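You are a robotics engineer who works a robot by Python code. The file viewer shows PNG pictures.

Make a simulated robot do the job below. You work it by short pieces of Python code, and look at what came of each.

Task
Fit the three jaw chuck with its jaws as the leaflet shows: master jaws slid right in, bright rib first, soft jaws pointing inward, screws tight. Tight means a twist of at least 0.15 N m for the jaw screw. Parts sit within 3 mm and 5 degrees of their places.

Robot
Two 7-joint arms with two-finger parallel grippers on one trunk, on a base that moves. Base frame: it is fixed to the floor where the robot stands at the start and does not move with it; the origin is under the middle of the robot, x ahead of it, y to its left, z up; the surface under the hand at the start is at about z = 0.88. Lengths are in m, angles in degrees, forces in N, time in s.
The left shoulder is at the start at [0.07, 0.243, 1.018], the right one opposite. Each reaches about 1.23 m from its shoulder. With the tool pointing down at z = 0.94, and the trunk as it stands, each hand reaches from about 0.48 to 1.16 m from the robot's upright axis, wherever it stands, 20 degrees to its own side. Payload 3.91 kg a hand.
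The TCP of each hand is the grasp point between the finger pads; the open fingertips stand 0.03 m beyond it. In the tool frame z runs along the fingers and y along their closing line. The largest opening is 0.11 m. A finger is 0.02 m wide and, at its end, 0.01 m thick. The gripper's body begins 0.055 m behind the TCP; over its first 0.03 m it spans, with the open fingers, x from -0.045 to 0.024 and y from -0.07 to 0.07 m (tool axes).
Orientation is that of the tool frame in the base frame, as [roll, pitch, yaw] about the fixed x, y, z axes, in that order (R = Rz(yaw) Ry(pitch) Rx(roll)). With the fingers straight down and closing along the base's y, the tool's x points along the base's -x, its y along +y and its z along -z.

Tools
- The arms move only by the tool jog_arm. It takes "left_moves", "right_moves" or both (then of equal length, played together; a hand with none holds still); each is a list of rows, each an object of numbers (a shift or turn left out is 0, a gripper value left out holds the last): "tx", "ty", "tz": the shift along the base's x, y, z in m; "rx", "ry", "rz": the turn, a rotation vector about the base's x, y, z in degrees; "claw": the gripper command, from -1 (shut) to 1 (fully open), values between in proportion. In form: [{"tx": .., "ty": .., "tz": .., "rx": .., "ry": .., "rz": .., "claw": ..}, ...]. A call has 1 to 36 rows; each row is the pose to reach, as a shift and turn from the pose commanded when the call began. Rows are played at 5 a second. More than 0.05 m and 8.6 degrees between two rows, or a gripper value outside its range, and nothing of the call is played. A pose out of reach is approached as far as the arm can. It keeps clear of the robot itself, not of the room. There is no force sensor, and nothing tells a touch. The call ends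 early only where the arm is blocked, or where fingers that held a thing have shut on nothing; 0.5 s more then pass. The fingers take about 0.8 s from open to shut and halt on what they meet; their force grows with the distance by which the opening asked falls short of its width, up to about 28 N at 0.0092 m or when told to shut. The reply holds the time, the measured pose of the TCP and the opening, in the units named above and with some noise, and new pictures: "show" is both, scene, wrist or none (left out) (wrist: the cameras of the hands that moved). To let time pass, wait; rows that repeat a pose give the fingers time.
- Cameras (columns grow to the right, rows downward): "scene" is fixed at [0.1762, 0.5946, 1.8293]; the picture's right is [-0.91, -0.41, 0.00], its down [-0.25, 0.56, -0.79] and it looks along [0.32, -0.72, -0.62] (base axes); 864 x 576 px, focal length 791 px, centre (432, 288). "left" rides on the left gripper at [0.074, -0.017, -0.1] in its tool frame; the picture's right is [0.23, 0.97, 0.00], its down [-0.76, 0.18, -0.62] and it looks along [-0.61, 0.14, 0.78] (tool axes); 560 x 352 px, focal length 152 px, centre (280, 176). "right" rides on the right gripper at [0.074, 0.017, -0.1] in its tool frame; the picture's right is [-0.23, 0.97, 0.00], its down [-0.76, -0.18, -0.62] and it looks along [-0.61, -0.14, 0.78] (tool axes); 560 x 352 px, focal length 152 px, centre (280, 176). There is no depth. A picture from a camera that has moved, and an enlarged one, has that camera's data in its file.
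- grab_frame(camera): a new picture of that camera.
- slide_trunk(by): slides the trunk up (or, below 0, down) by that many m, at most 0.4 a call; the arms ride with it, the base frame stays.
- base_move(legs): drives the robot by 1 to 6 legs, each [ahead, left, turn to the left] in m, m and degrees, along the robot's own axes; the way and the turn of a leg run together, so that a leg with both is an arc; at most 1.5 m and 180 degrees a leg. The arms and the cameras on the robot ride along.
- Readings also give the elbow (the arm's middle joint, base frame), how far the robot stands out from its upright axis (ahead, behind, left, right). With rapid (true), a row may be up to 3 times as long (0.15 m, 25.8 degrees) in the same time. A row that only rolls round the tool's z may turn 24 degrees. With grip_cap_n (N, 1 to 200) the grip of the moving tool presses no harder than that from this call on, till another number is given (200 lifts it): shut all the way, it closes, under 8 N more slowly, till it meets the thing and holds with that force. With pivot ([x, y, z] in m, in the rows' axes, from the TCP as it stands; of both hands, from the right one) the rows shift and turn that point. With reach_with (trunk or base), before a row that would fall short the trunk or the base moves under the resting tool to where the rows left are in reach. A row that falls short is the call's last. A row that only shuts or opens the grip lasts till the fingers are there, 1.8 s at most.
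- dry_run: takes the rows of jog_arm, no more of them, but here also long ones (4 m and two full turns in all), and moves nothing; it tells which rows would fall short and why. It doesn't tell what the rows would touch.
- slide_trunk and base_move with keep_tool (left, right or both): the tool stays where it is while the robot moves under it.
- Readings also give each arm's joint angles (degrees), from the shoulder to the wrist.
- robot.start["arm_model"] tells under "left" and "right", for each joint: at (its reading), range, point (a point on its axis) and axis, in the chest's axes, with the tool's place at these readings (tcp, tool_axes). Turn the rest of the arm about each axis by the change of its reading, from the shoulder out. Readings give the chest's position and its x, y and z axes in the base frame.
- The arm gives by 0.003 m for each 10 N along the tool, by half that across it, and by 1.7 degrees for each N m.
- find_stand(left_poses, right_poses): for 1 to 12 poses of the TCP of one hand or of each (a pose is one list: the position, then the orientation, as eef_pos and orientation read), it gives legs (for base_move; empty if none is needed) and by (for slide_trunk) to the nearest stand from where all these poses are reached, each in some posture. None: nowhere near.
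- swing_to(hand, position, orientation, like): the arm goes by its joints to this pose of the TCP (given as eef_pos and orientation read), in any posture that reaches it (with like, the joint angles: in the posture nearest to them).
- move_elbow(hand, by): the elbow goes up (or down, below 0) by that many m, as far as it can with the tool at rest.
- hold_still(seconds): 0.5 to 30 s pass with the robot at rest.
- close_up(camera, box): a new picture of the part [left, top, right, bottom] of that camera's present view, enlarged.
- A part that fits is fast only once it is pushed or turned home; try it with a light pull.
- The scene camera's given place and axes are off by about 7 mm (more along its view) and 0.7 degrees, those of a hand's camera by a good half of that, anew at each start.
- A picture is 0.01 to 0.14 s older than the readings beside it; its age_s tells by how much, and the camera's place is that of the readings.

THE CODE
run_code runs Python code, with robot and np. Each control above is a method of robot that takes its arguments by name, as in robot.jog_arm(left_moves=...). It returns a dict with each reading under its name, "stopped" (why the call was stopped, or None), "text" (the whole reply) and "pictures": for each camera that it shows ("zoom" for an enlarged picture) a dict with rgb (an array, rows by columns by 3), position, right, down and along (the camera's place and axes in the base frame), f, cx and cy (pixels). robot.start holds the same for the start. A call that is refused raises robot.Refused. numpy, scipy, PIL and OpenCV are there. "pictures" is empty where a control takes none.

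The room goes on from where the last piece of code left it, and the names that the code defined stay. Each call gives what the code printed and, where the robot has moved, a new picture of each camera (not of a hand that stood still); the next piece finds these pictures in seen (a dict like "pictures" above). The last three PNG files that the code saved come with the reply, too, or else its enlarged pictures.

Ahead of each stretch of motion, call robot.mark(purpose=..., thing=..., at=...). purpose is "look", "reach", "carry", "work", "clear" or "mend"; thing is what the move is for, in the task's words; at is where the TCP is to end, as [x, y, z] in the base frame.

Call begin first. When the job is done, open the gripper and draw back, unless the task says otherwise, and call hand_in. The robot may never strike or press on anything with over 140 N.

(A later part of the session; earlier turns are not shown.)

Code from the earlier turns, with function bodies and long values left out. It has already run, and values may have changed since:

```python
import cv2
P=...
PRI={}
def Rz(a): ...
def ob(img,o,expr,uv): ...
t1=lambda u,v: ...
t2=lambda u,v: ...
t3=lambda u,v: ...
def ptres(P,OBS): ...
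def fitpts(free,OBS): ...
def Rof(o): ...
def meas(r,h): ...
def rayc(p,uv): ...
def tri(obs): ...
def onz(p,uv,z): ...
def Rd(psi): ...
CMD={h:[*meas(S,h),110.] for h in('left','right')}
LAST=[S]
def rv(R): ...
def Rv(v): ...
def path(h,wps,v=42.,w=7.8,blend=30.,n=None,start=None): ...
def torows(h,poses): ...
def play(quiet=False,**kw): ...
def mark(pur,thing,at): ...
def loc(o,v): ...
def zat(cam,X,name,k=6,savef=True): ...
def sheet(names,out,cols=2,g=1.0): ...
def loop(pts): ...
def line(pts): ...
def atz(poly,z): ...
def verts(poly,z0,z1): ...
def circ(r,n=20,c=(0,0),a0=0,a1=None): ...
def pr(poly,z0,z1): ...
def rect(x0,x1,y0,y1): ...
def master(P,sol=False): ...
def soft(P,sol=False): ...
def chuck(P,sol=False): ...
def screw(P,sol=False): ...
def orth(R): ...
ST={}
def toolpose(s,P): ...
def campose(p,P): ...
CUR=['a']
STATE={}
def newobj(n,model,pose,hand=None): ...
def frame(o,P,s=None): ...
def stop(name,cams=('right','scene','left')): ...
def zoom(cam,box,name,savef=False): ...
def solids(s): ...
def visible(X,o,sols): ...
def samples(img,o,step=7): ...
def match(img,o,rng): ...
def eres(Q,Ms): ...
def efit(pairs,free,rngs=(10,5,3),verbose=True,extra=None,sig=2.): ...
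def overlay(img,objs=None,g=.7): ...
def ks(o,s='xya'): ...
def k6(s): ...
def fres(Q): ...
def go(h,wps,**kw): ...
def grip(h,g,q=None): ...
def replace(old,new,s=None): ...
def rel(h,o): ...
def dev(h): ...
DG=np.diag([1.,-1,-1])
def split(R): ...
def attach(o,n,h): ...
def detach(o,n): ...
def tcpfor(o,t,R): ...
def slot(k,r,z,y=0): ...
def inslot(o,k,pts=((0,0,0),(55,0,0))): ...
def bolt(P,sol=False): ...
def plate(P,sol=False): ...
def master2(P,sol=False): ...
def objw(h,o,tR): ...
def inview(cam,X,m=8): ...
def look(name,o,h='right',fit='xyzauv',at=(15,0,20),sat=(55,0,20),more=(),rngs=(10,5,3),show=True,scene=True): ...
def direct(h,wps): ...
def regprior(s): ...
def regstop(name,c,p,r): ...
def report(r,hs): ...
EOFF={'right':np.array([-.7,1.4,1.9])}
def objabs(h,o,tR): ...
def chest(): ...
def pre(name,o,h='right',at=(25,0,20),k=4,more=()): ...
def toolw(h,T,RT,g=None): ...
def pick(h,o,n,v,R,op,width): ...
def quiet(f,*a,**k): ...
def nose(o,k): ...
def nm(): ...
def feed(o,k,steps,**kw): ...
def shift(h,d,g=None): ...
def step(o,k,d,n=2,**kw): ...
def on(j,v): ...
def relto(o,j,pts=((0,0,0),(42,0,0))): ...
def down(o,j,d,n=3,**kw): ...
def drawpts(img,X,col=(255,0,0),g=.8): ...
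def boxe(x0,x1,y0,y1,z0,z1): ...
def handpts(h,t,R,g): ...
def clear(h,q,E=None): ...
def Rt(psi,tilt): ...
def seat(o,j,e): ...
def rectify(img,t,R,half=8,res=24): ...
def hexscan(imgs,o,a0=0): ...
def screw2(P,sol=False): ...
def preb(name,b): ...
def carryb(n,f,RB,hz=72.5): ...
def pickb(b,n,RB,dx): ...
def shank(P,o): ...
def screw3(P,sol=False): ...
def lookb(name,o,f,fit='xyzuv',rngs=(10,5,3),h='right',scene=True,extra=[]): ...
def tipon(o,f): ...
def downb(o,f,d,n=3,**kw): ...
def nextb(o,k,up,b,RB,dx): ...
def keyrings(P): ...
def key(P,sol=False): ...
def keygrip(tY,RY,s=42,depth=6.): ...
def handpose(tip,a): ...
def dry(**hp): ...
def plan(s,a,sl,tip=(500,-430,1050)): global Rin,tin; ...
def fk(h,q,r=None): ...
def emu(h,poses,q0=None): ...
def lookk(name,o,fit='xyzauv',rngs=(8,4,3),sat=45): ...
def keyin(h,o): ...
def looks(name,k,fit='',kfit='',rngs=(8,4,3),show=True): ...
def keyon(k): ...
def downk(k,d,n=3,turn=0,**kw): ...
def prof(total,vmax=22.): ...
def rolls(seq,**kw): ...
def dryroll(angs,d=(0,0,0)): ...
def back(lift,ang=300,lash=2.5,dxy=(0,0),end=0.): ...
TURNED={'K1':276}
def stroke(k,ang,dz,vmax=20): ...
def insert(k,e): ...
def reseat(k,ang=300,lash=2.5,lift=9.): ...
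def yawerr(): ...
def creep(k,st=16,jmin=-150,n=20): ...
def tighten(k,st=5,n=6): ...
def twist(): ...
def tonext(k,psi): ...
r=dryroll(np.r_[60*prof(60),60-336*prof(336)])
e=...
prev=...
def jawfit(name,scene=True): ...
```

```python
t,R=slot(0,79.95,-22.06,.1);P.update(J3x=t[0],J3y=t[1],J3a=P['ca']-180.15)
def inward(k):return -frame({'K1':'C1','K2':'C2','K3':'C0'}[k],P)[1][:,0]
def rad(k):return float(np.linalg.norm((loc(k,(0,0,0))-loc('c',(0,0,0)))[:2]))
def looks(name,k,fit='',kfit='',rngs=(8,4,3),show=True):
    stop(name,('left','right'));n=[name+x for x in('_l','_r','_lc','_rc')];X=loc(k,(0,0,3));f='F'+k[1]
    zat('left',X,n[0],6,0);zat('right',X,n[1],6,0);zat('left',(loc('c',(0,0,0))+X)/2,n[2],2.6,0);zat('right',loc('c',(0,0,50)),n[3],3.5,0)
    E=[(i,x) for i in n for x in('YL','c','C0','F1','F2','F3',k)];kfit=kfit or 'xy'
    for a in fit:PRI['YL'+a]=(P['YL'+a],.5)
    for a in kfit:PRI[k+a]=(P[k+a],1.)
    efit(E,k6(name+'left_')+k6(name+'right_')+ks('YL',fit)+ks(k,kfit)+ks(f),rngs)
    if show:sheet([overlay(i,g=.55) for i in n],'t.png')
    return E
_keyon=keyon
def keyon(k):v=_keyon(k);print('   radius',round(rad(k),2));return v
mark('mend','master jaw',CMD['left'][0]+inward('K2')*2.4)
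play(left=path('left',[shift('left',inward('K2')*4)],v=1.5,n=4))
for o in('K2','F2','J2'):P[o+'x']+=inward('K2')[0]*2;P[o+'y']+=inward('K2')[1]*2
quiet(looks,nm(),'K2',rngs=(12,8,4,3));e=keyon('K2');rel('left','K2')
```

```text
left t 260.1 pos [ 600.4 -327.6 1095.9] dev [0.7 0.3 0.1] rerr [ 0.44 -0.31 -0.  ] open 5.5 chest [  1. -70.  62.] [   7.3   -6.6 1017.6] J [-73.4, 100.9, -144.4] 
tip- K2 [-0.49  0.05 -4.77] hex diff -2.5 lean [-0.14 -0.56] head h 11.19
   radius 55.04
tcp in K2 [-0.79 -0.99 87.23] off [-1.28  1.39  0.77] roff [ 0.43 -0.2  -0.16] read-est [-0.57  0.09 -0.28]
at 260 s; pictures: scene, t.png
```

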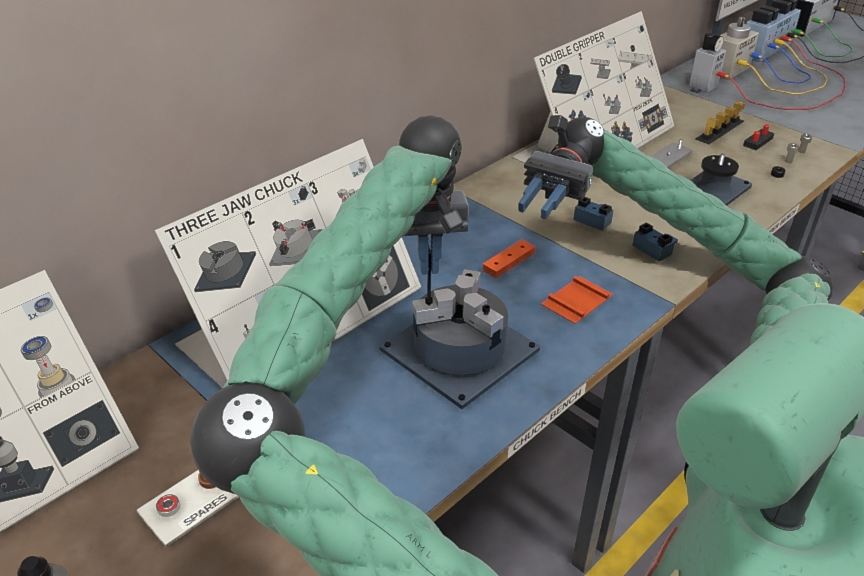

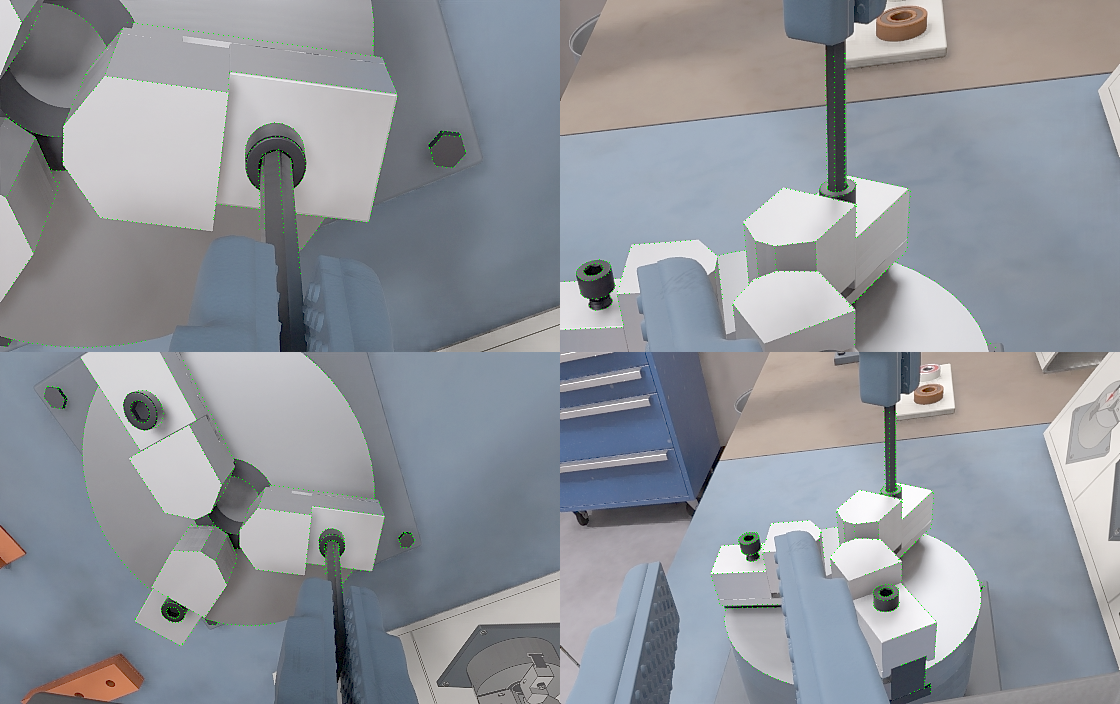

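```python
ERR={'K2':[np.array([-2.35,1.05])]*2}
def tipcmd(R=None):c=CMD['left'];return c[0]+(c[1] if R is None else R)@np.array([P['YL'+a] for a in'xyz'])
def aim(k,R=None,cur=None):
    m=np.mean(ERR[k][-6:],0)
    if cur is not None:m=.55*m+.45*cur
    return (loc(k,(0,0,0))-tipcmd(R))[:2]-m
def insert(k,e):
    for tr in range(4):
        cur=(loc('YL',(0,0,0))-tipcmd())[:2];ERR.setdefault(k,[]).append(cur);d=aim(k,cur=cur)*.85
        e,m=downk(k,(*d,-4.1-e[2]),n=4 if e[2]>2.5 else 3)
        if e[2]<-2.6:ERR[k].append((loc('YL',(0,0,0))-tipcmd())[:2]);return e
        print('BLOCKED');mark('mend','jaw screw',loc(k,(0,0,88)))
        e,m=downk(k,(0,0,5.8),n=2);mark('work','jaw screw',loc(k,(0,0,88)))
    raise RuntimeError('no insertion')
def reseat(k,ang=300,lash=2.5,lift=8.5):
    d=aim(k,Rz(ang+lash)@CMD['left'][1])
    rolls([((0,0,lift*.35),lash),((0,0,lift*.95),lash),((*d,lift),lash)]+[((*d,lift),lash+ang*f) for f in prof(ang,22)]);quiet(looks,nm(),k);return insert(k,keyon(k))
def stroke(k,ang,dz,vmax=20,bias=1.3):
    d=inward(k)*bias+[0,0,dz];rolls([(d,-3)]+[(d,-3-(ang-3)*f) for f in prof(ang-3,vmax)])
    TURNED[k]=TURNED.get(k,0)+ang-2.5;P[k+'z']-=1.25*(ang-2.5)/360;zp=P[k+'z']
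    quiet(looks,nm(),k,kfit='xyz');P[k+'a']=(split(frame('YL',P)[1])[0]+2.5)%60;e=keyon(k);print('  turned',TURNED[k],'z vs predicted',round(P[k+'z']-zp,2));return e
mark('work','jaw screw',loc('K2',(0,0,88)))
for i in range(2):
    e=reseat('K2');e=stroke('K2',302.5,-2.2,22);assert e[2]<-3.8 and rad('K2')<55.9
```

```text
left t 264.4 pos [ 602.8 -326.4 1105.1] dev [1.7 0.4 0.8] rerr [-0.05  0.13 -0.  ] open 5.5 chest [  1. -60.  67.] [   6.3   -7.  1018.3] J [-26.9, 69.7, 132.1] 
tip- K2 [0.24 0.11 3.6 ] hex diff 0.1 lean [ 0.09 -0.07] head h 11.19
   radius 55.2
left t 265.2 pos [ 601.6 -327.2 1100.2] dev [ 0.6 -0.4  3.6] rerr [-0.22 -0.01 -0.2 ] open 5.5 chest [  1. -53.  65.] [   5.9   -6.7 1017.5] J [-26.3, 68.9, 131.6] 
tip- K2 [-0.61 -0.66 -0.16] hex diff -0.1 lean [-0.09  0.09] head h 11.19
   radius 55.22
  miss [-0.74 -0.77  3.94]
BLOCKED
left t 266.0 pos [ 601.5 -327.  1101.1] dev [ 0.5 -0.2 -1.3] rerr [ 0.13  0.05 -0.3 ] open 5.5 chest [  0. -61.  67.] [   6.1   -7.1 1017.1] J [-26.3, 69.3, 131.5] 
tip- K2 [ 0.21 -0.2   0.9 ] hex diff -0.1 lean [ 0.05 -0.13] head h 11.19
   radius 55.14
  miss [ 0.82  0.47 -4.74]
left t 266.9 pos [ 601.8 -325.7 1097.5] dev [0.9 1.  0.1] rerr [ 0.13  0.05 -0.1 ] open 5.5 chest [  1. -61.  66.] [   6.2   -7.  1017.1] J [-26.4, 69.0, 131.7] 
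tip- K2 [ 0.1  0.1 -3.2] hex diff -0.0 lean [-0.03 -0.22] head h 11.19
   radius 55.16
  miss [-0.02  0.18  0.9 ]
left t 271.0 pos [ 601.3 -326.1 1096.1] dev [1.4 1.4 0.9] rerr [ 0.36 -0.01 -0.3 ] open 5.5 chest [  1. -70.  60.] [   6.    -6.3 1017.6] J [-73.4, 101.0, -144.7] 
tip- K2 [-0.63  0.33 -4.3 ] hex diff -2.5 lean [ 0.05 -0.51] head h 10.23
   radius 55.05
  turned 1233.5 z vs predicted 0.08
left t 275.8 pos [ 600.8 -328.7 1104.9] dev [-0.3 -1.6  1.2] rerr [0.13 0.05 0.1 ] open 5.5 chest [  0. -60.  67.] [   6.7   -5.9 1019.1] J [-26.6, 69.7, 132.0] 
tip- K2 [-0.56 -1.34  3.95] hex diff 0.4 lean [ 0.12 -0.22] head h 10.23
   radius 55.18
left t 276.8 pos [ 601.4 -327.  1099.1] dev [ 0.1 -0.7  3.4] rerr [0.04 0.09 0.1 ] open 5.5 chest [  0. -52.  63.] [   5.5   -6.4 1017.9] J [-26.7, 69.3, 132.1] 
tip- K2 [-0.78 -0.62 -0.22] hex diff 0.5 lean [ 0.11 -0.13] head h 10.23
   radius 55.23
  miss [-0.43 -0.04  3.88]
BLOCKED
left t 277.7 pos [ 600.7 -327.1 1101.8] dev [-0.6 -0.8  0.3] rerr [0.13 0.05 0.  ] open 5.5 chest [  1. -59.  68.] [   5.3   -6.6 1017.6] J [-26.7, 69.5, 132.1] 
tip- K2 [-0.55 -0.66  1.74] hex diff 0.4 lean [ 0.09 -0.21] head h 10.23
   radius 55.21
  miss [ 0.23 -0.04 -3.84]
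left t 278.4 pos [ 601.5 -326.8 1098.7] dev [ 0.1 -0.7  3.1] rerr [-0.17 -0.14  0.  ] open 5.5 chest [  1. -55.  64.] [   5.    -6.2 1017.9] J [-26.9, 69.0, 132.2] 
tip- K2 [ 0.11 -0.64 -0.2 ] hex diff 0.4 lean [-0.17  0.02] head h 10.23
   radius 55.21
  miss [ 0.5  -0.23  3.9 ]
BLOCKED
left t 279.1 pos [ 602.1 -326.  1100.4] dev [ 0.7  0.1 -1. ] rerr [ 0.08  0.18 -0.1 ] open 5.5 chest [  0. -60.  67.] [   5.4   -6.6 1017.6] J [-26.7, 69.4, 132.1] 
tip- K2 [-0.5  -0.26  1.11] hex diff 0.3 lean [ 0.13 -0.18] head h 10.23
   radius 55.24
  miss [-0.6   0.38 -4.48]
left t 279.8 pos [ 602.3 -326.3 1099.7] dev [ 0.7 -0.3  3.5] rerr [-0.09  0.04  0.  ] open 5.5 chest [  0. -56.  64.] [   5.    -6.2 1017.9] J [-26.9, 69.0, 132.2] 
tip- K2 [-0.05 -0.37 -0.14] hex diff 0.4 lean [-0.05  0.05] head h 10.23
   radius 55.28
  miss [ 0.3  -0.14  3.96]
BLOCKED
left t 280.7 pos [ 601.9 -327.4 1101.6] dev [ 0.3 -1.4 -0.4] rerr [0.04 0.09 0.  ] open 5.5 chest [  1. -59.  67.] [   5.3   -6.6 1017.6] J [-26.8, 69.5, 132.1] 
tip- K2 [-0.06 -0.71  1.6 ] hex diff 0.4 lean [ 0.1  -0.15] head h 10.23
   radius 55.25
  miss [-0.01 -0.34 -4.07]
left t 281.4 pos [ 602.  -326.7 1100.2] dev [ 0.4 -1.   3.9] rerr [-0.23  0.22 -0.  ] open 5.5 chest [  0. -55.  65.] [   4.9   -6.3 1017.9] J [-26.8, 69.1, 132.1] 
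tip- K2 [-0.48 -0.13 -0.17] hex diff 0.4 lean [0.08 0.1 ] head h 10.23
   radius 55.26
  miss [-0.39  0.26  3.93]
BLOCKED
left t 282.2 pos [ 601.  -325.9 1101.6] dev [-0.6 -0.2 -0.5] rerr [-0.1   0.26 -0.  ] open 5.5 chest [  1. -59.  66.] [   5.3   -6.5 1017.6] J [-26.8, 69.5, 132.1] 
tip- K2 [-0.51  0.07  2.21] hex diff 0.4 lean [ 0.12 -0.11] head h 10.23
   radius 55.27
  miss [-0.02  0.21 -3.41]
Traceback (most recent call last):
  File "code94", line 24, in <module>
    e=reseat('K2');e=stroke('K2',302.5,-2.2,22);assert e[2]<-3.8 and rad('K2')<55.9
  File "code94", line 17, in reseat
    rolls([((0,0,lift*.35),lash),((0,0,lift*.95),lash),((*d,lift),lash)]+[((*d,lift),lash+ang*f) for f in prof(ang,22)]);quiet(looks,nm(),k);return insert(k,keyon(k))
                                                                                                                                                    ~~~~~~^^^^^^^^^^^^
  File "code94", line 14, in insert
    raise RuntimeError('no insertion')
RuntimeError: no insertion
at 282 s; pictures: scene, left, t.png
```

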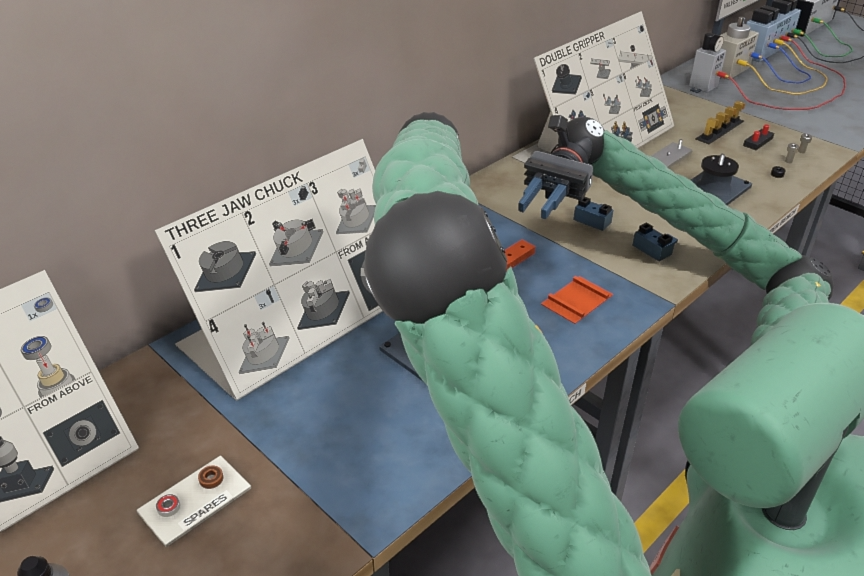

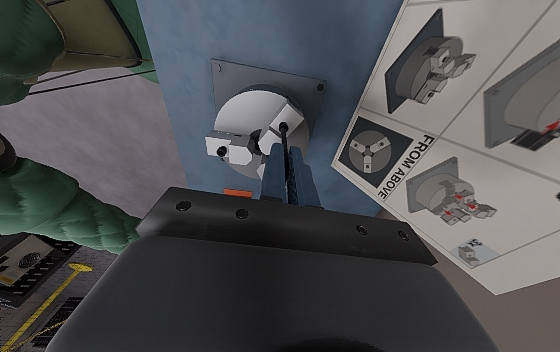

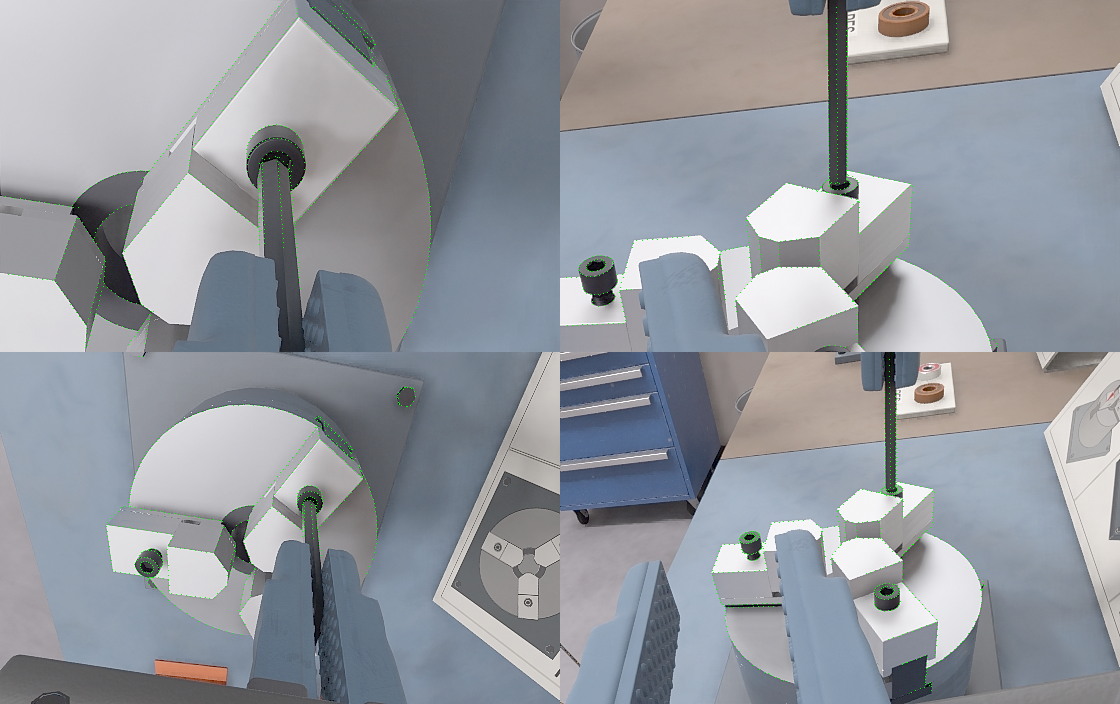

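```python
LASH=5.2
def insert(k,e,turn=0):
    cur=(loc('YL',(0,0,0))-tipcmd())[:2];ERR.setdefault(k,[]).append(cur)
    e,m=downk(k,(*((np.array([.05,.1])-e[:2])*.85),-1.7-e[2]),n=3,turn=turn)
    for tr in range(5):
        if e[2]<-.75:return e
        d=np.array([.05,.1])-e[:2];d*=1+.3/max(np.linalg.norm(d),.1);print('SLIDE')
        play(left=[shift('left',(*(d*f),-.15*f)) for f in(.35,.7,1)]);quiet(looks,nm(),k);e=keyon(k)
    if e[2]<-.75:return e
    raise RuntimeError('no insertion')
def stroke(k,ang,vmax=22,bias=1.2):
    dz=P[k+'z']-6.3-(tipcmd()[2]+.75);d=inward(k)*bias+[0,0,dz];tot=ang+LASH
    rolls([((0,0,dz*.55),0),(d*[.5,.5,1],-1),(d,-5)]+[(d,-5-(tot-5)*f) for f in prof(tot-5,vmax)])
    TURNED[k]=TURNED.get(k,0)+ang;P[k+'z']-=1.25*ang/360;zp=P[k+'z']
    quiet(looks,nm(),k,kfit='xyz');P[k+'a']=(split(frame('YL',P)[1])[0]+LASH)%60;e=keyon(k);print('  turned',TURNED[k],'z vs predicted',round(P[k+'z']-zp,2));return e
P['K2a']+=2.7
e=insert('K2',keyon('K2'),turn=2.7)
e=stroke('K2',300)
```

```text
tip- K2 [-0.51  0.07  2.21] hex diff -2.3 lean [ 0.12 -0.11] head h 10.23
   radius 55.27
left t 283.3 pos [ 602.1 -326.3 1099.4] dev [ 0.1 -0.6  1.2] rerr [-0.06  0.13 -0.  ] open 5.5 chest [  1. -59.  65.] [   5.3   -6.3 1017.7] J [-26.2, 68.9, 134.3] 
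tip- K2 [ 0.39  0.2  -0.67] hex diff 0.4 lean [ 0.04 -0.04] head h 10.23
   radius 55.21
  miss [0.42 0.1  1.03]
SLIDE
left t 284.0 pos [ 602.  -326.7 1099.4] dev [ 0.6 -0.8  1.4] rerr [ 0.17  0.15 -0.1 ] open 5.5 chest [  0. -59.  65.] [   5.3   -6.3 1017.7] J [-26.2, 69.1, 134.3] 
tip- K2 [ 0.33  0.25 -0.66] hex diff 0.3 lean [ 0.01 -0.26] head h 10.23
   radius 55.18
SLIDE
left t 284.9 pos [ 601.9 -326.5 1099.2] dev [ 1.  -0.3  1.3] rerr [ 0.32 -0.02  0.  ] open 5.5 chest [  1. -60.  63.] [   5.5   -6.2 1017.7] J [-26.3, 69.1, 134.4] 
tip- K2 [ 0.09 -0.03 -0.71] hex diff 0.3 lean [-0.12 -0.36] head h 10.23
   radius 55.17
SLIDE
left t 285.6 pos [ 601.6 -326.2 1099.2] dev [ 0.9 -0.5  1.5] rerr [ 0.02 -0.22 -0.  ] open 5.5 chest [  0. -60.  65.] [   5.5   -6.3 1017.7] J [-26.3, 68.8, 134.4] 
tip- K2 [-0.07 -0.07 -0.71] hex diff 0.4 lean [-0.2  -0.13] head h 10.23
   radius 55.18
SLIDE
left t 286.4 pos [ 600.6 -326.7 1097.1] dev [-0.4 -1.4 -0.5] rerr [-0.07 -0.19  0.  ] open 5.5 chest [  0. -61.  66.] [   5.5   -6.4 1017.6] J [-26.4, 68.6, 134.5] 
tip- K2 [-0.12  0.13 -2.42] hex diff 0.3 lean [-0.18 -0.08] head h 10.23
   radius 55.15
left t 290.6 pos [ 600.9 -326.1 1094. ] dev [ 0.8 -0.   0.7] rerr [ 0.22 -0.34 -0.1 ] open 5.5 chest [  2. -69.  62.] [   6.5   -7.3 1018.8] J [-73.4, 100.4, -144.4] 
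tip- K2 [-0.48  0.41 -4.48] hex diff -5.2 lean [-0.18 -0.39] head h 9.03
   radius 55.07
  turned 1533.5 z vs predicted -0.16
at 291 s; pictures: scene, left, t.png
```

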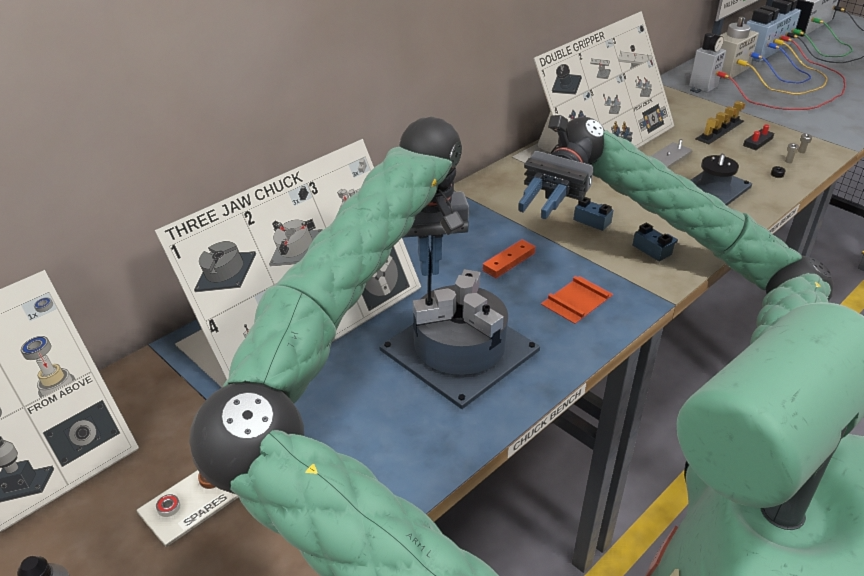

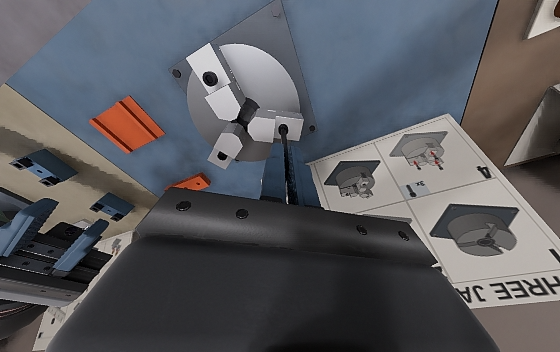

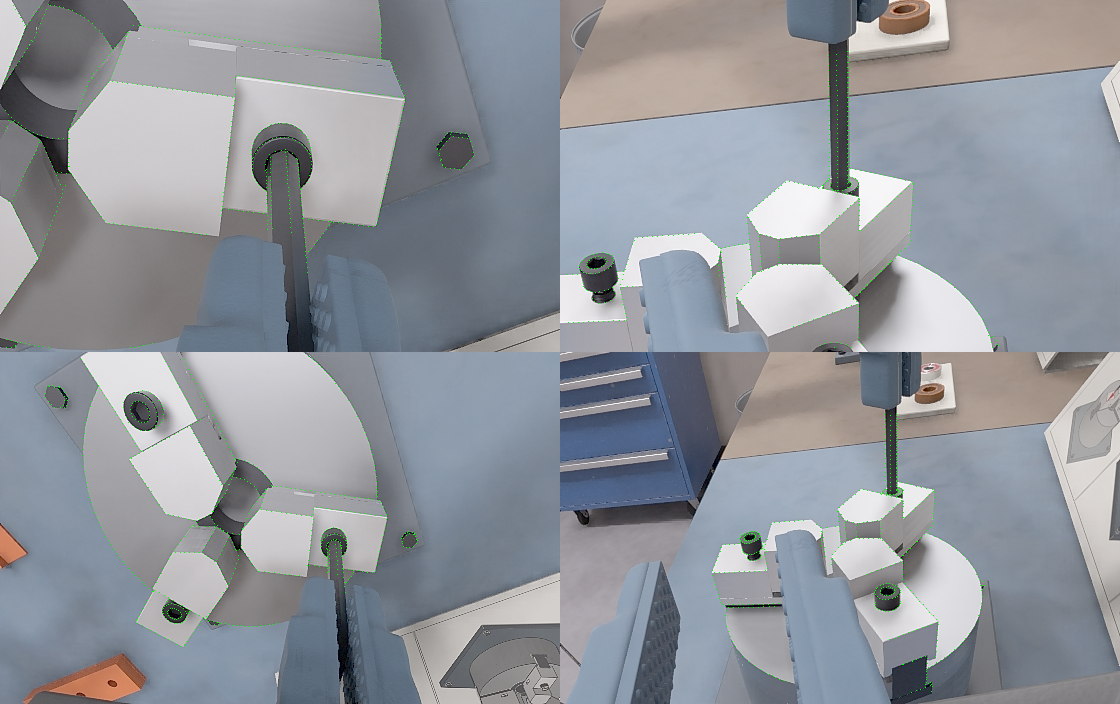

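```python
s=CUR[0];zat('left',loc('K1',(0,0,0)),s+'_k1',6,0);zat('left',loc('K3',(0,0,0)),s+'_k3',6,0)
efit([(s+'_k1','K1'),(s+'_k3','K3'),(s+'_rc','K1'),(s+'_rc','K3')],ks('K1','xy')+ks('K3','xy'),(4,3))
def hexpic(n,b,a,r=3.46,g=.35):
    im=((rectify(n,loc(b,(0,0,-.3)),np.eye(3),6,36)/255.)**g*255).astype(np.uint8).copy()
    for v in circ(r,6,a0=a):cv2.circle(im,(int(216+36*v[0]),int(216-36*v[1])),2,(255,0,0),-1)
    return im
sheet([hexpic(s+'_k1','K1',18),hexpic(s+'_k3','K3',39),hexpic('z_b2','B2',39),hexpic('G_k3','K3',39),hexpic('E_k3','K3',39),hexpic('R_f0','K1',18)],'t.png',3)
```

```text
K1x=567.76±0.12, K1y=-415.76±0.15, K3x=507.59±0.08, K3y=-341.58±0.08
[('p95_k1', 'K1', 46, 0.28), ('p95_k3', 'K3', 74, 0.55), ('p95_rc', 'K1', 56, 0.32), ('p95_rc', 'K3', 55, 0.36)]
at 291 s; pictures: t.png
```

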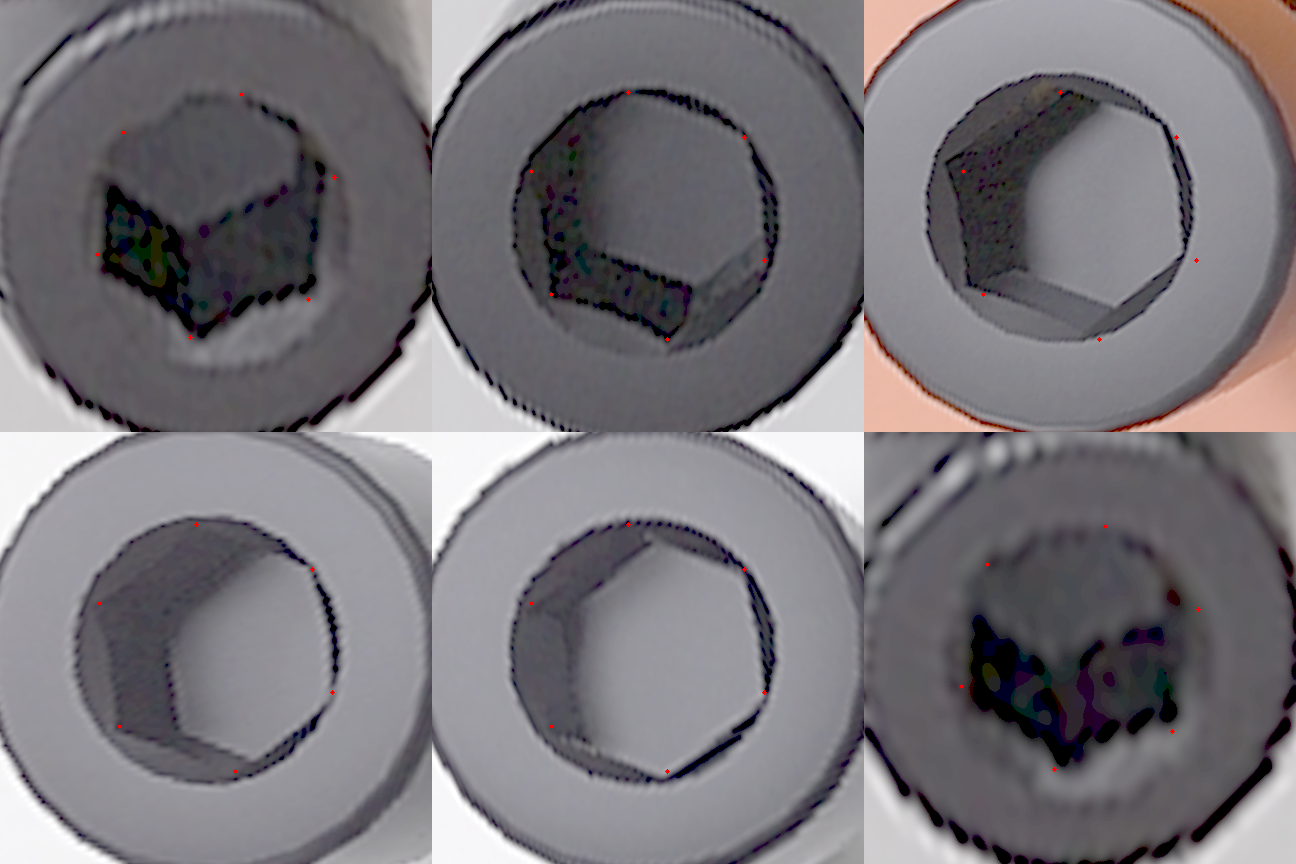

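```python
import inspect
LASH=4.0
mark('work','jaw screw',CMD['left'][0])
e=reseat('K2',300,lash=LASH);print(e)
```

```text
left t 294.8 pos [ 602.  -326.2 1102. ] dev [ 0.3 -0.1  0.2] rerr [-0.32  0.02  0.1 ] open 5.5 chest [  1. -60.  66.] [   6.2   -8.4 1018.3] J [-27.4, 69.3, 134.0] 
tip- K2 [ 0.7  -0.23  3.27] hex diff -1.0 lean [-0.08  0.13] head h 9.03
   radius 55.22
left t 295.8 pos [ 600.7 -326.4 1096.7] dev [-0.4 -0.6 -0.2] rerr [0.22 0.01 0.  ] open 5.5 chest [  1. -61.  66.] [   6.3   -8.4 1018.3] J [-27.6, 69.2, 134.2] 
tip- K2 [ 0.01  0.39 -1.99] hex diff -1.0 lean [-0.09 -0.33] head h 9.03
   radius 55.13
  miss [-0.14  0.33 -0.29]
[ 0.0073  0.3853 -1.9886]
at 296 s; pictures: scene, left, t.png
```

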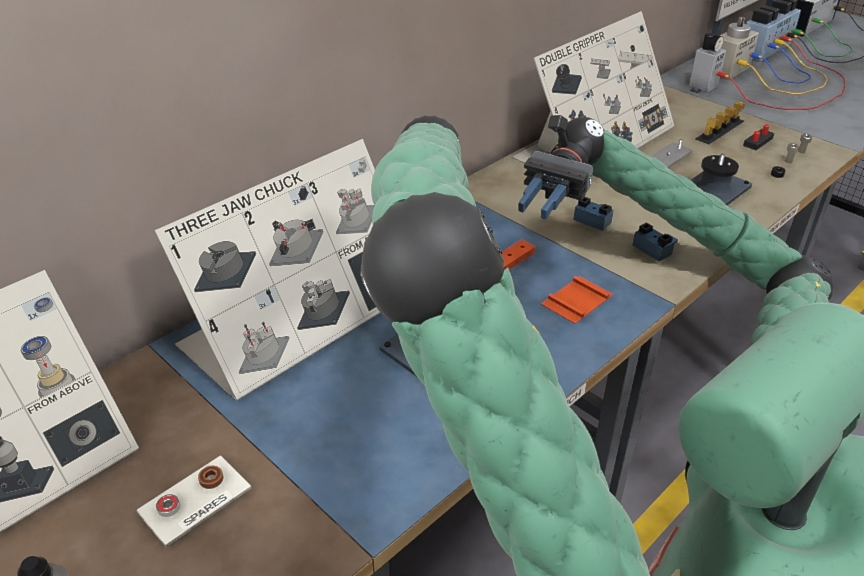

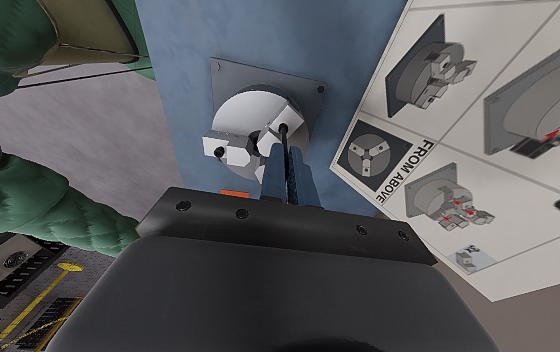

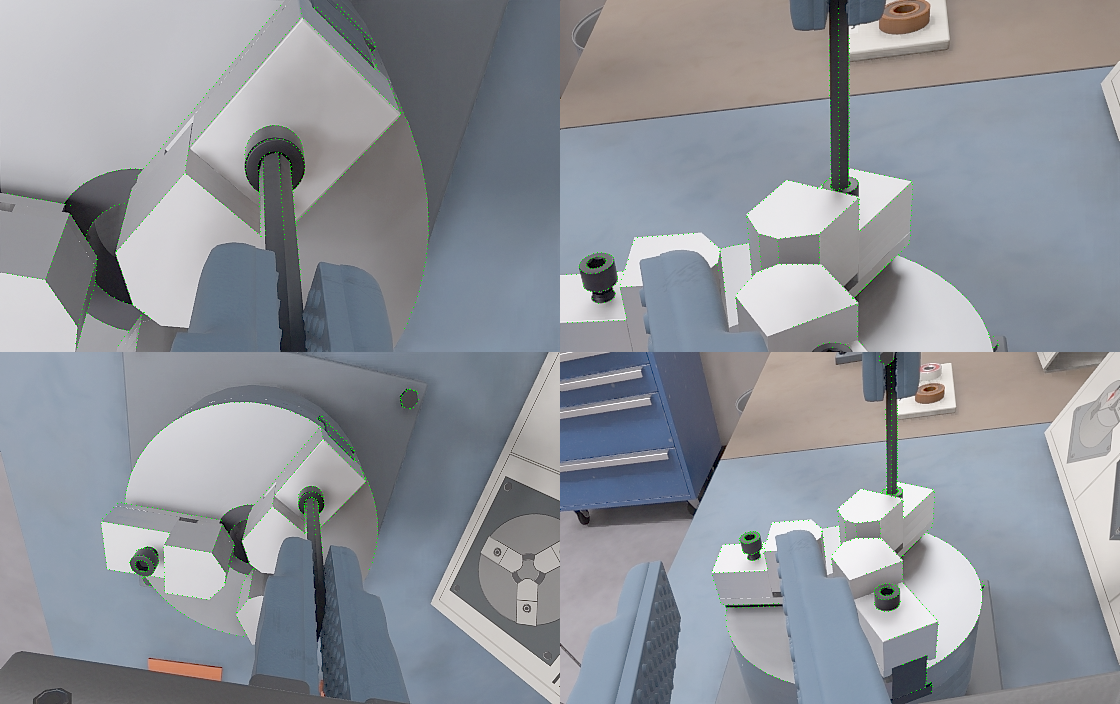

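```python
e=stroke('K2',250);print(LAST[0]['left_opening'],yawerr())
```

```text
left t 299.5 pos [ 599.4 -326.8 1094.2] dev [-0.8 -0.2  2.1] rerr [-0.14 -0.29 -0.1 ] open 5.5 chest [  0. -70.  61.] [   6.8   -5.8 1016.6] J [-69.4, 96.2, -95.8] 
tip- K2 [-0.95  0.01 -4.41] hex diff -4.0 lean [-0.1 -0. ] head h 8.04
   radius 55.14
  turned 1783.5 z vs predicted -0.12
0.0055 -0.10026154554002027
at 299 s; pictures: scene, left, t.png
```

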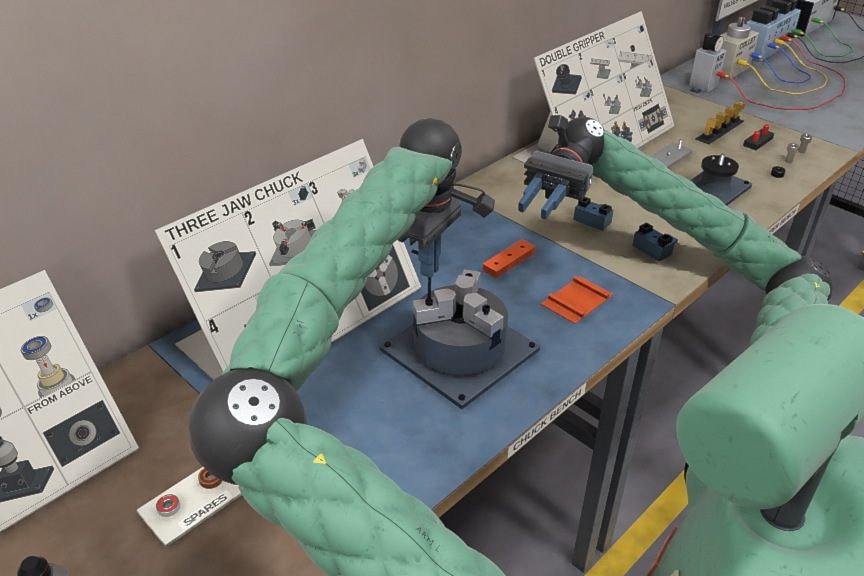

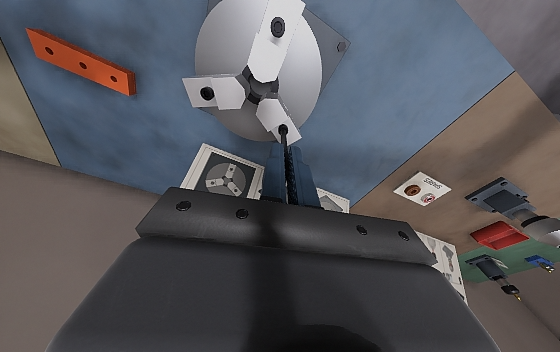

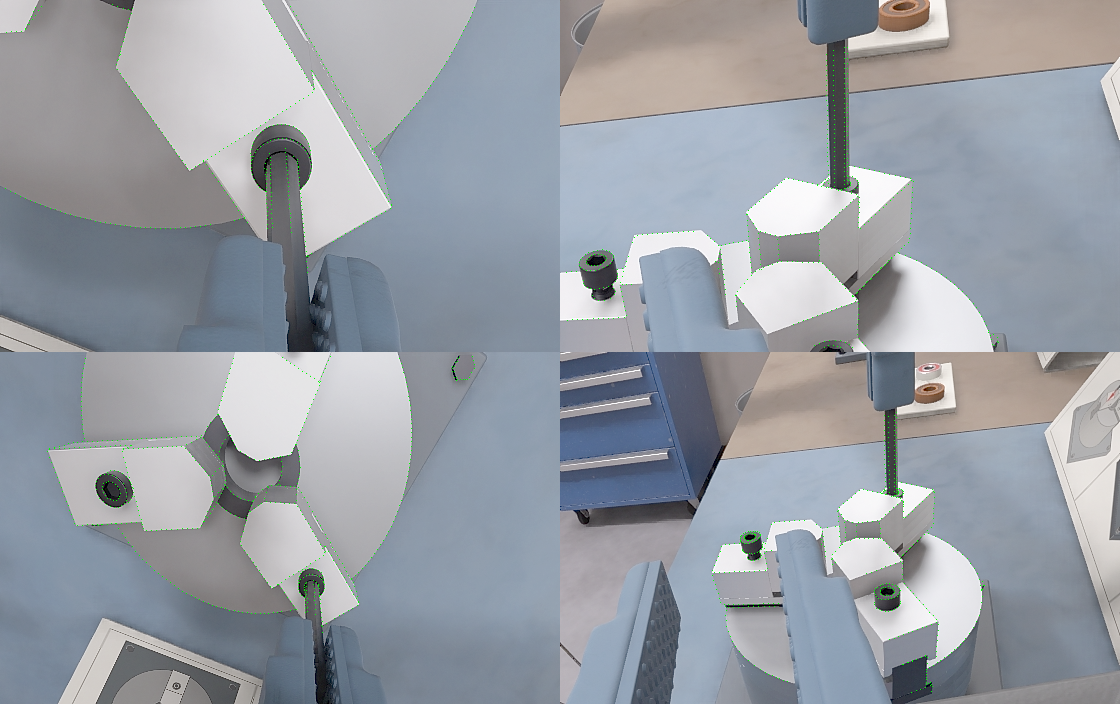

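```python
print(creep('K2',14,jmin=-140),TURNED,yawerr())
```

```text
left t 300.3 pos [ 601.8 -327.8 1093.6] dev [ 1.6 -1.2  1.5] rerr [ 0.32 -0.01  0.1 ] open 5.5 chest [  1. -68.  60.] [   6.7   -5.7 1016.6] J [-70.6, 97.9, -109.1] 
left t 301.0 pos [ 601.9 -327.8 1093.6] dev [ 1.7 -1.2  1.5] rerr [ 0.11 -0.2   0.6 ] open 5.5 chest [  2. -69.  60.] [   6.8   -5.7 1016.7] J [-71.9, 98.9, -122.2] 
True {'K1': 1826.5, 'K2': 1811.5} 0.6001737713792915
at 301 s; pictures: scene, left
```

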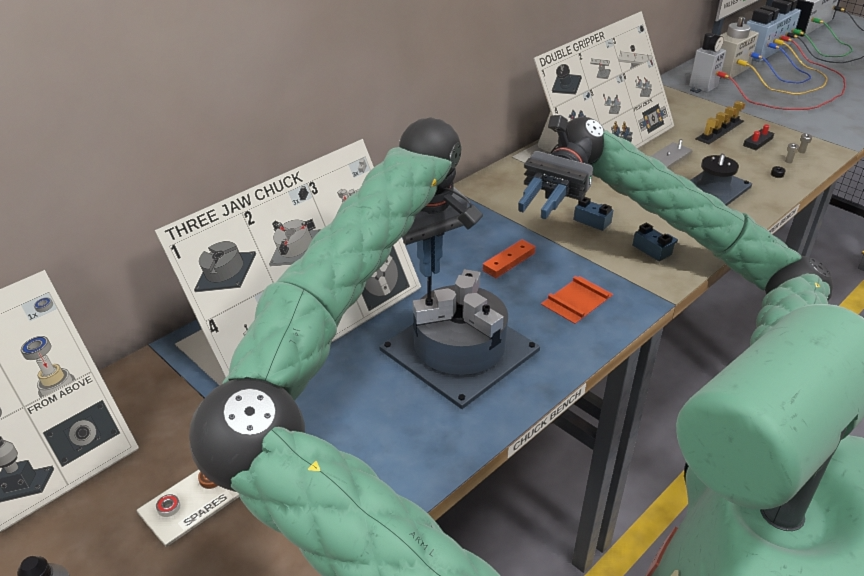

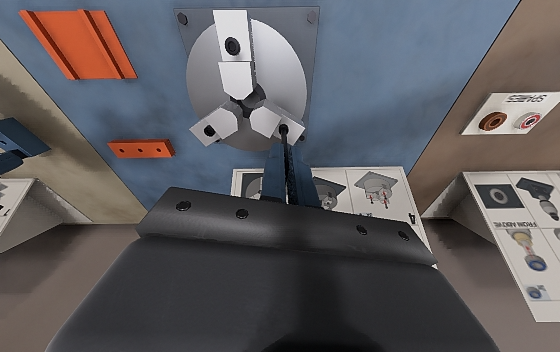

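```python
print(tighten('K2',st=6,n=3),TURNED,yawerr())
quiet(looks,nm(),'K2',kfit='xyz');keyon('K2');print(quiet(twist))
```

```text
left t 301.7 pos [ 601.8 -327.6 1093.6] dev [ 1.6 -1.   1.5] rerr [ 0.01 -0.14  0.5 ] open 5.8 chest [  0. -70.  60.] [   6.9   -5.7 1016.6] J [-72.4, 99.4, -128.2] 
left t 302.4 pos [ 601.6 -327.5 1093.7] dev [ 1.4 -0.9  1.6] rerr [-0.21 -0.06  0.6 ] open 5.8 chest [  1. -70.  60.] [   6.9   -5.7 1016.6] J [-72.9, 99.7, -133.9] 
left t 303.0 pos [ 599.3 -326.2 1093.6] dev [-0.9  0.4  1.5] rerr [-0.42  0.06  0.8 ] open 6.2 chest [  0. -70.  61.] [   6.9   -5.8 1016.7] J [-73.4, 100.1, -139.3] 
True {'K1': 1826.5, 'K2': 1829.5} 0.7992109464172293
tip- K2 [-1.03 -0.39 -4.69] hex diff 11.1 lean [0.16 0.27] head h 8.23
   radius 54.8
5.833923435528902
at 303 s; pictures: scene, left, t.png
```

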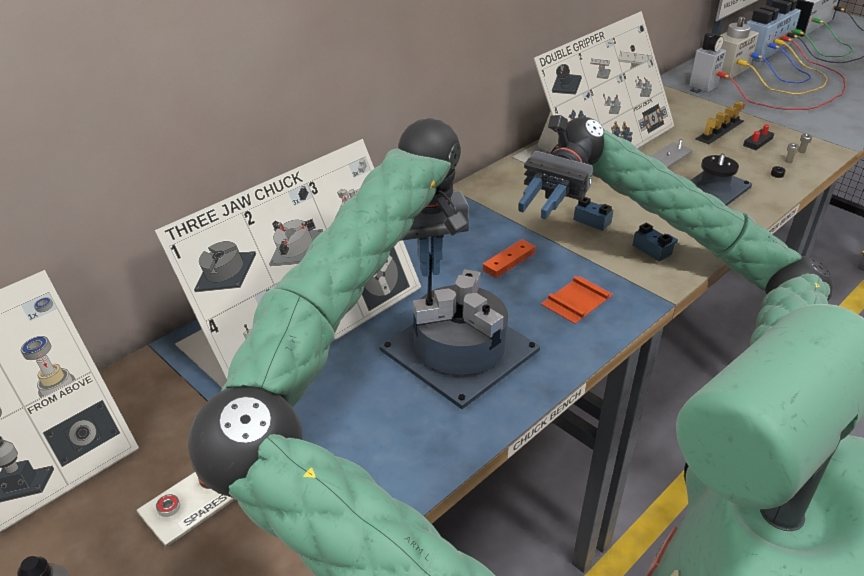

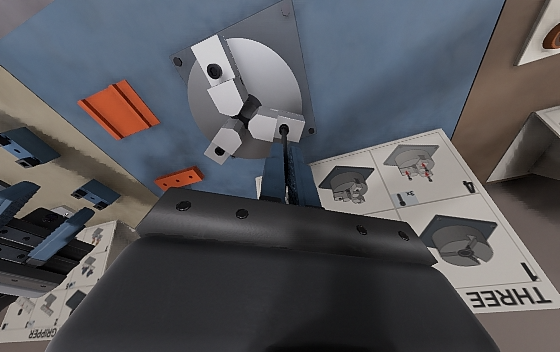

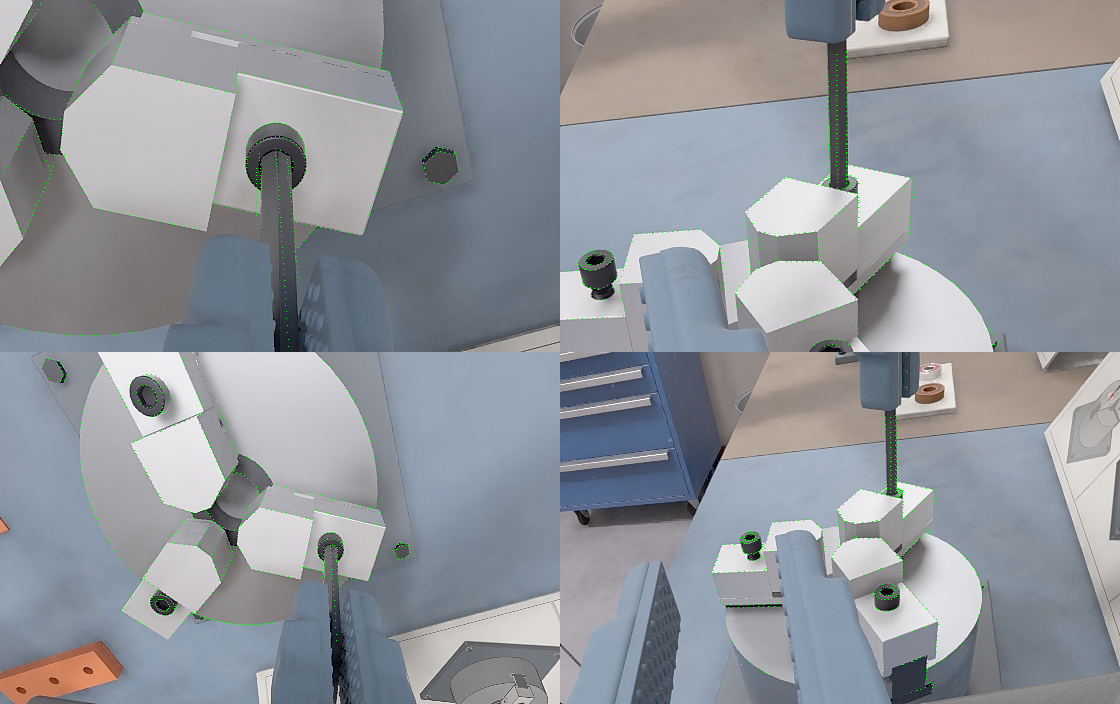

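```python
psi0=split(CMD['left'][1]@DG)[0];print(psi0,CMD['right'][0],loc('K3',(0,0,0)),P['K3a'],EOFF['left'],[P['YL'+a] for a in 'xyzauv'])
tot=(99+360-psi0)
RT=Rz(tot)@CMD['left'][1];T=loc('K3',(0,0,4.5))-RT@np.array([P['YL'+a] for a in'xyz'])-EOFF['left'];d=T-CMD['left'][0];print(tot,d)
r=dryroll(list(np.linspace(20,tot,16)),d)
r=dryroll(list(np.linspace(20,tot,16))+list(np.linspace(tot-20,tot-335,16)),d)
```

```text
126.99999999999999 [ 490.2979 -535.0422 1106.4355] [ 507.5892 -341.5766 1012.2272] 38.967109288837925 [-2.6  0.8  0.6] [0.4179886005312486, 0.1348840958296008, 92.00997971510951, 180.09405481427166, 0.017305644628708823, 0.14152739396722233]
332.0 [-92.6799 -15.0356  16.398 ]
16 every row is in reach
32 every row is in reach
at 303 s; pictures: scene
```

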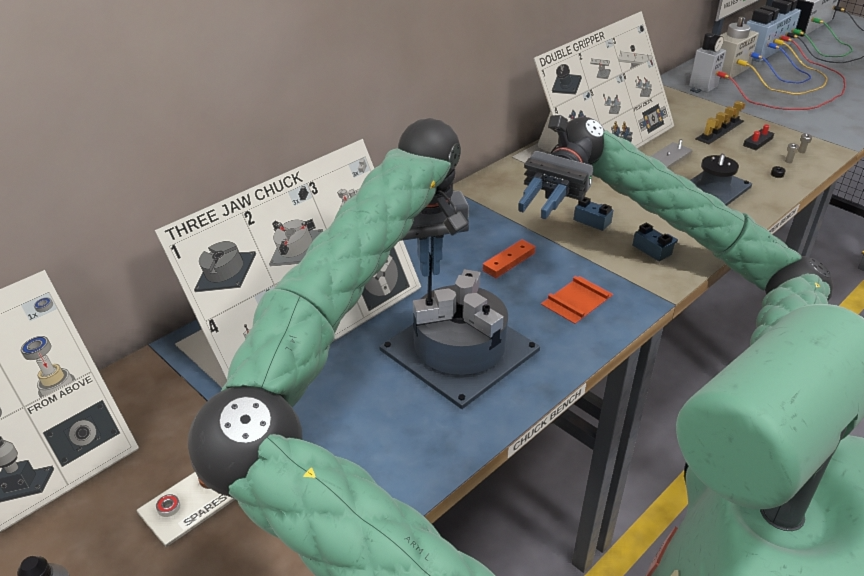

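```python
c=CMD['left'];z=d[2]+14
un=8.5
pr=prof(tot-un,22);n=len(pr)
q=path('left',[([c[0][0],c[0][1],c[0][2]+z],),([T[0],T[1],c[0][2]+z],),(T,)],v=16,blend=10,n=n,start=[c[0]+[0,0,9],c[1],0])
seq=[((0,0,0),4.5),((0,0,0),un),((0,0,3),un),((0,0,9),un)]+[(p[0]-c[0],un+(tot-un)*f) for p,f in zip(q,pr)]
qq=[(c[0]+np.array(a,float),Rz(b)@c[1],0) for a,b in seq]
print(np.round([[*a,b] for a,b in seq],1));print(clear('left',qq).min(), loc('F2',(0,0,0)),P['F2z'],{k:v for k,v in P.items() if k.startswith('F_') or k.startswith('f_')})
assert clear('left',qq).min()>5
mark('carry','hex key',T-[0,0,9])
try:
    rolls(seq);quiet(looks,nm(),'K3',kfit='xyz');e=keyon('K3')
except robot.Refused as ex:print('refused',ex)
```

```text
[[  0.    0.    0.    4.5]
 [  0.    0.    0.    8.5]
 [  0.    0.    3.    8.5]
 [  0.    0.    9.    8.5]
 [  0.    0.    9.9  15.2]
 [  0.    0.   12.4  34. ]
 [  0.    0.   16.7  55. ]
 [ -0.1  -0.   22.7  76. ]
 [ -3.8  -0.6  29.   97. ]
 [-12.8  -2.1  30.4 118. ]
 [-23.7  -3.9  30.4 139. ]
 [-36.3  -5.9  30.4 160. ]
 [-50.1  -8.1  30.4 181. ]
 [-62.7 -10.2  30.4 202. ]
 [-73.6 -11.9  30.4 223. ]
 [-82.8 -13.4  30.4 244. ]
 [-90.  -14.6  28.9 265. ]
 [-92.7 -15.   24.  286. ]
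 [-92.7 -15.   19.8 307.1]
 [-92.7 -15.   17.2 325.6]
 [-92.7 -15.   16.4 332. ]]
195.0 [ 621.0567 -311.8017  970.9505] 970.9505465900153 {}
refused row 6 steps farther than a row can; nothing moved
at 303 s; pictures: scene
```

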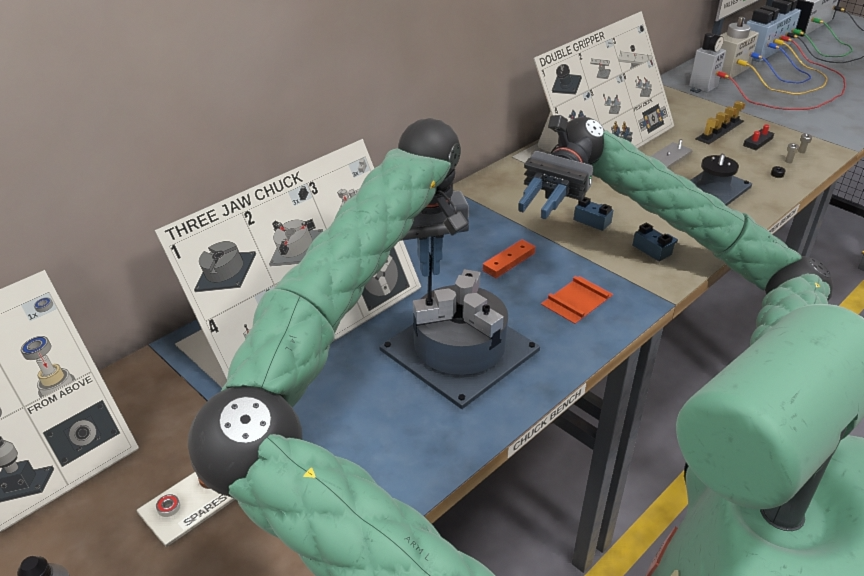

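```python
n=12
q=path('left',[([c[0][0],c[0][1],c[0][2]+z],),([T[0],T[1],c[0][2]+z],),(T,)],v=16,blend=10,n=n,start=[c[0]+[0,0,9],c[1],0])
seq=[((0,0,0),4.5),((0,0,0),un),((0,0,3),un),((0,0,9),un)]+[(p[0]-c[0],un+4+8.2*i) for i,p in enumerate(q)]
a0=seq[-1][1];dd=seq[-1][0]
seq+=[(dd,a0+(tot-a0)*f) for f in prof(tot-a0,22)]
print(len(seq),dd,a0)
rolls(seq);quiet(looks,nm(),'K3',kfit='xyz');e=keyon('K3')
```

```text
29 [-92.6799 -15.0356  16.398 ] 102.69999999999999
left t 309.2 pos [ 507.5 -342.5 1109.3] dev [-0.  -0.9  0.8] rerr [0.07 0.21 0.3 ] open 5.7 chest [  1. -54.  68.] [   5.7   -6.4 1017.3] J [-13.7, 64.2, 163.4] 
Traceback (most recent call last):
  File "code14", line 107, in samples
    ok[ok]=visible(X[ok],oc,solids(p['stop'])) if ok.any() else False
                            ~~~~~~^^^^^^^^^^^
  File "code14", line 89, in solids
    t,R=frame(o,P,s);out+=[ConvexHull(v@R.T+t).equations for v in OBJ[o][0](P,True)]
                                                                  ~~~~~~~~~^^^^^^^^
  File "code23", line 13, in master2
    if sol:return master(P,True)[:2]+[np.vstack([pr(a,H-1,H+P['mrh']-c),atz(b,H+P['mrh'])])]
                  ~~~~~~^^^^^^^^
  File "code14", line 16, in master
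    if sol:return [pr(a,0,P['mH']),pr(b,0,P['mHf']),pr(rect(36.3,47.7,-10.6,10.6),P['mH']-1,P['mH']+4.3)]
                   ~~^^^^^^^^^^^^^
TypeError: 'numpy.ndarray' object is not callable
at 309 s; pictures: scene, left, 1291_zoom.png, 1292_zoom.png, 1293_zoom.png
```

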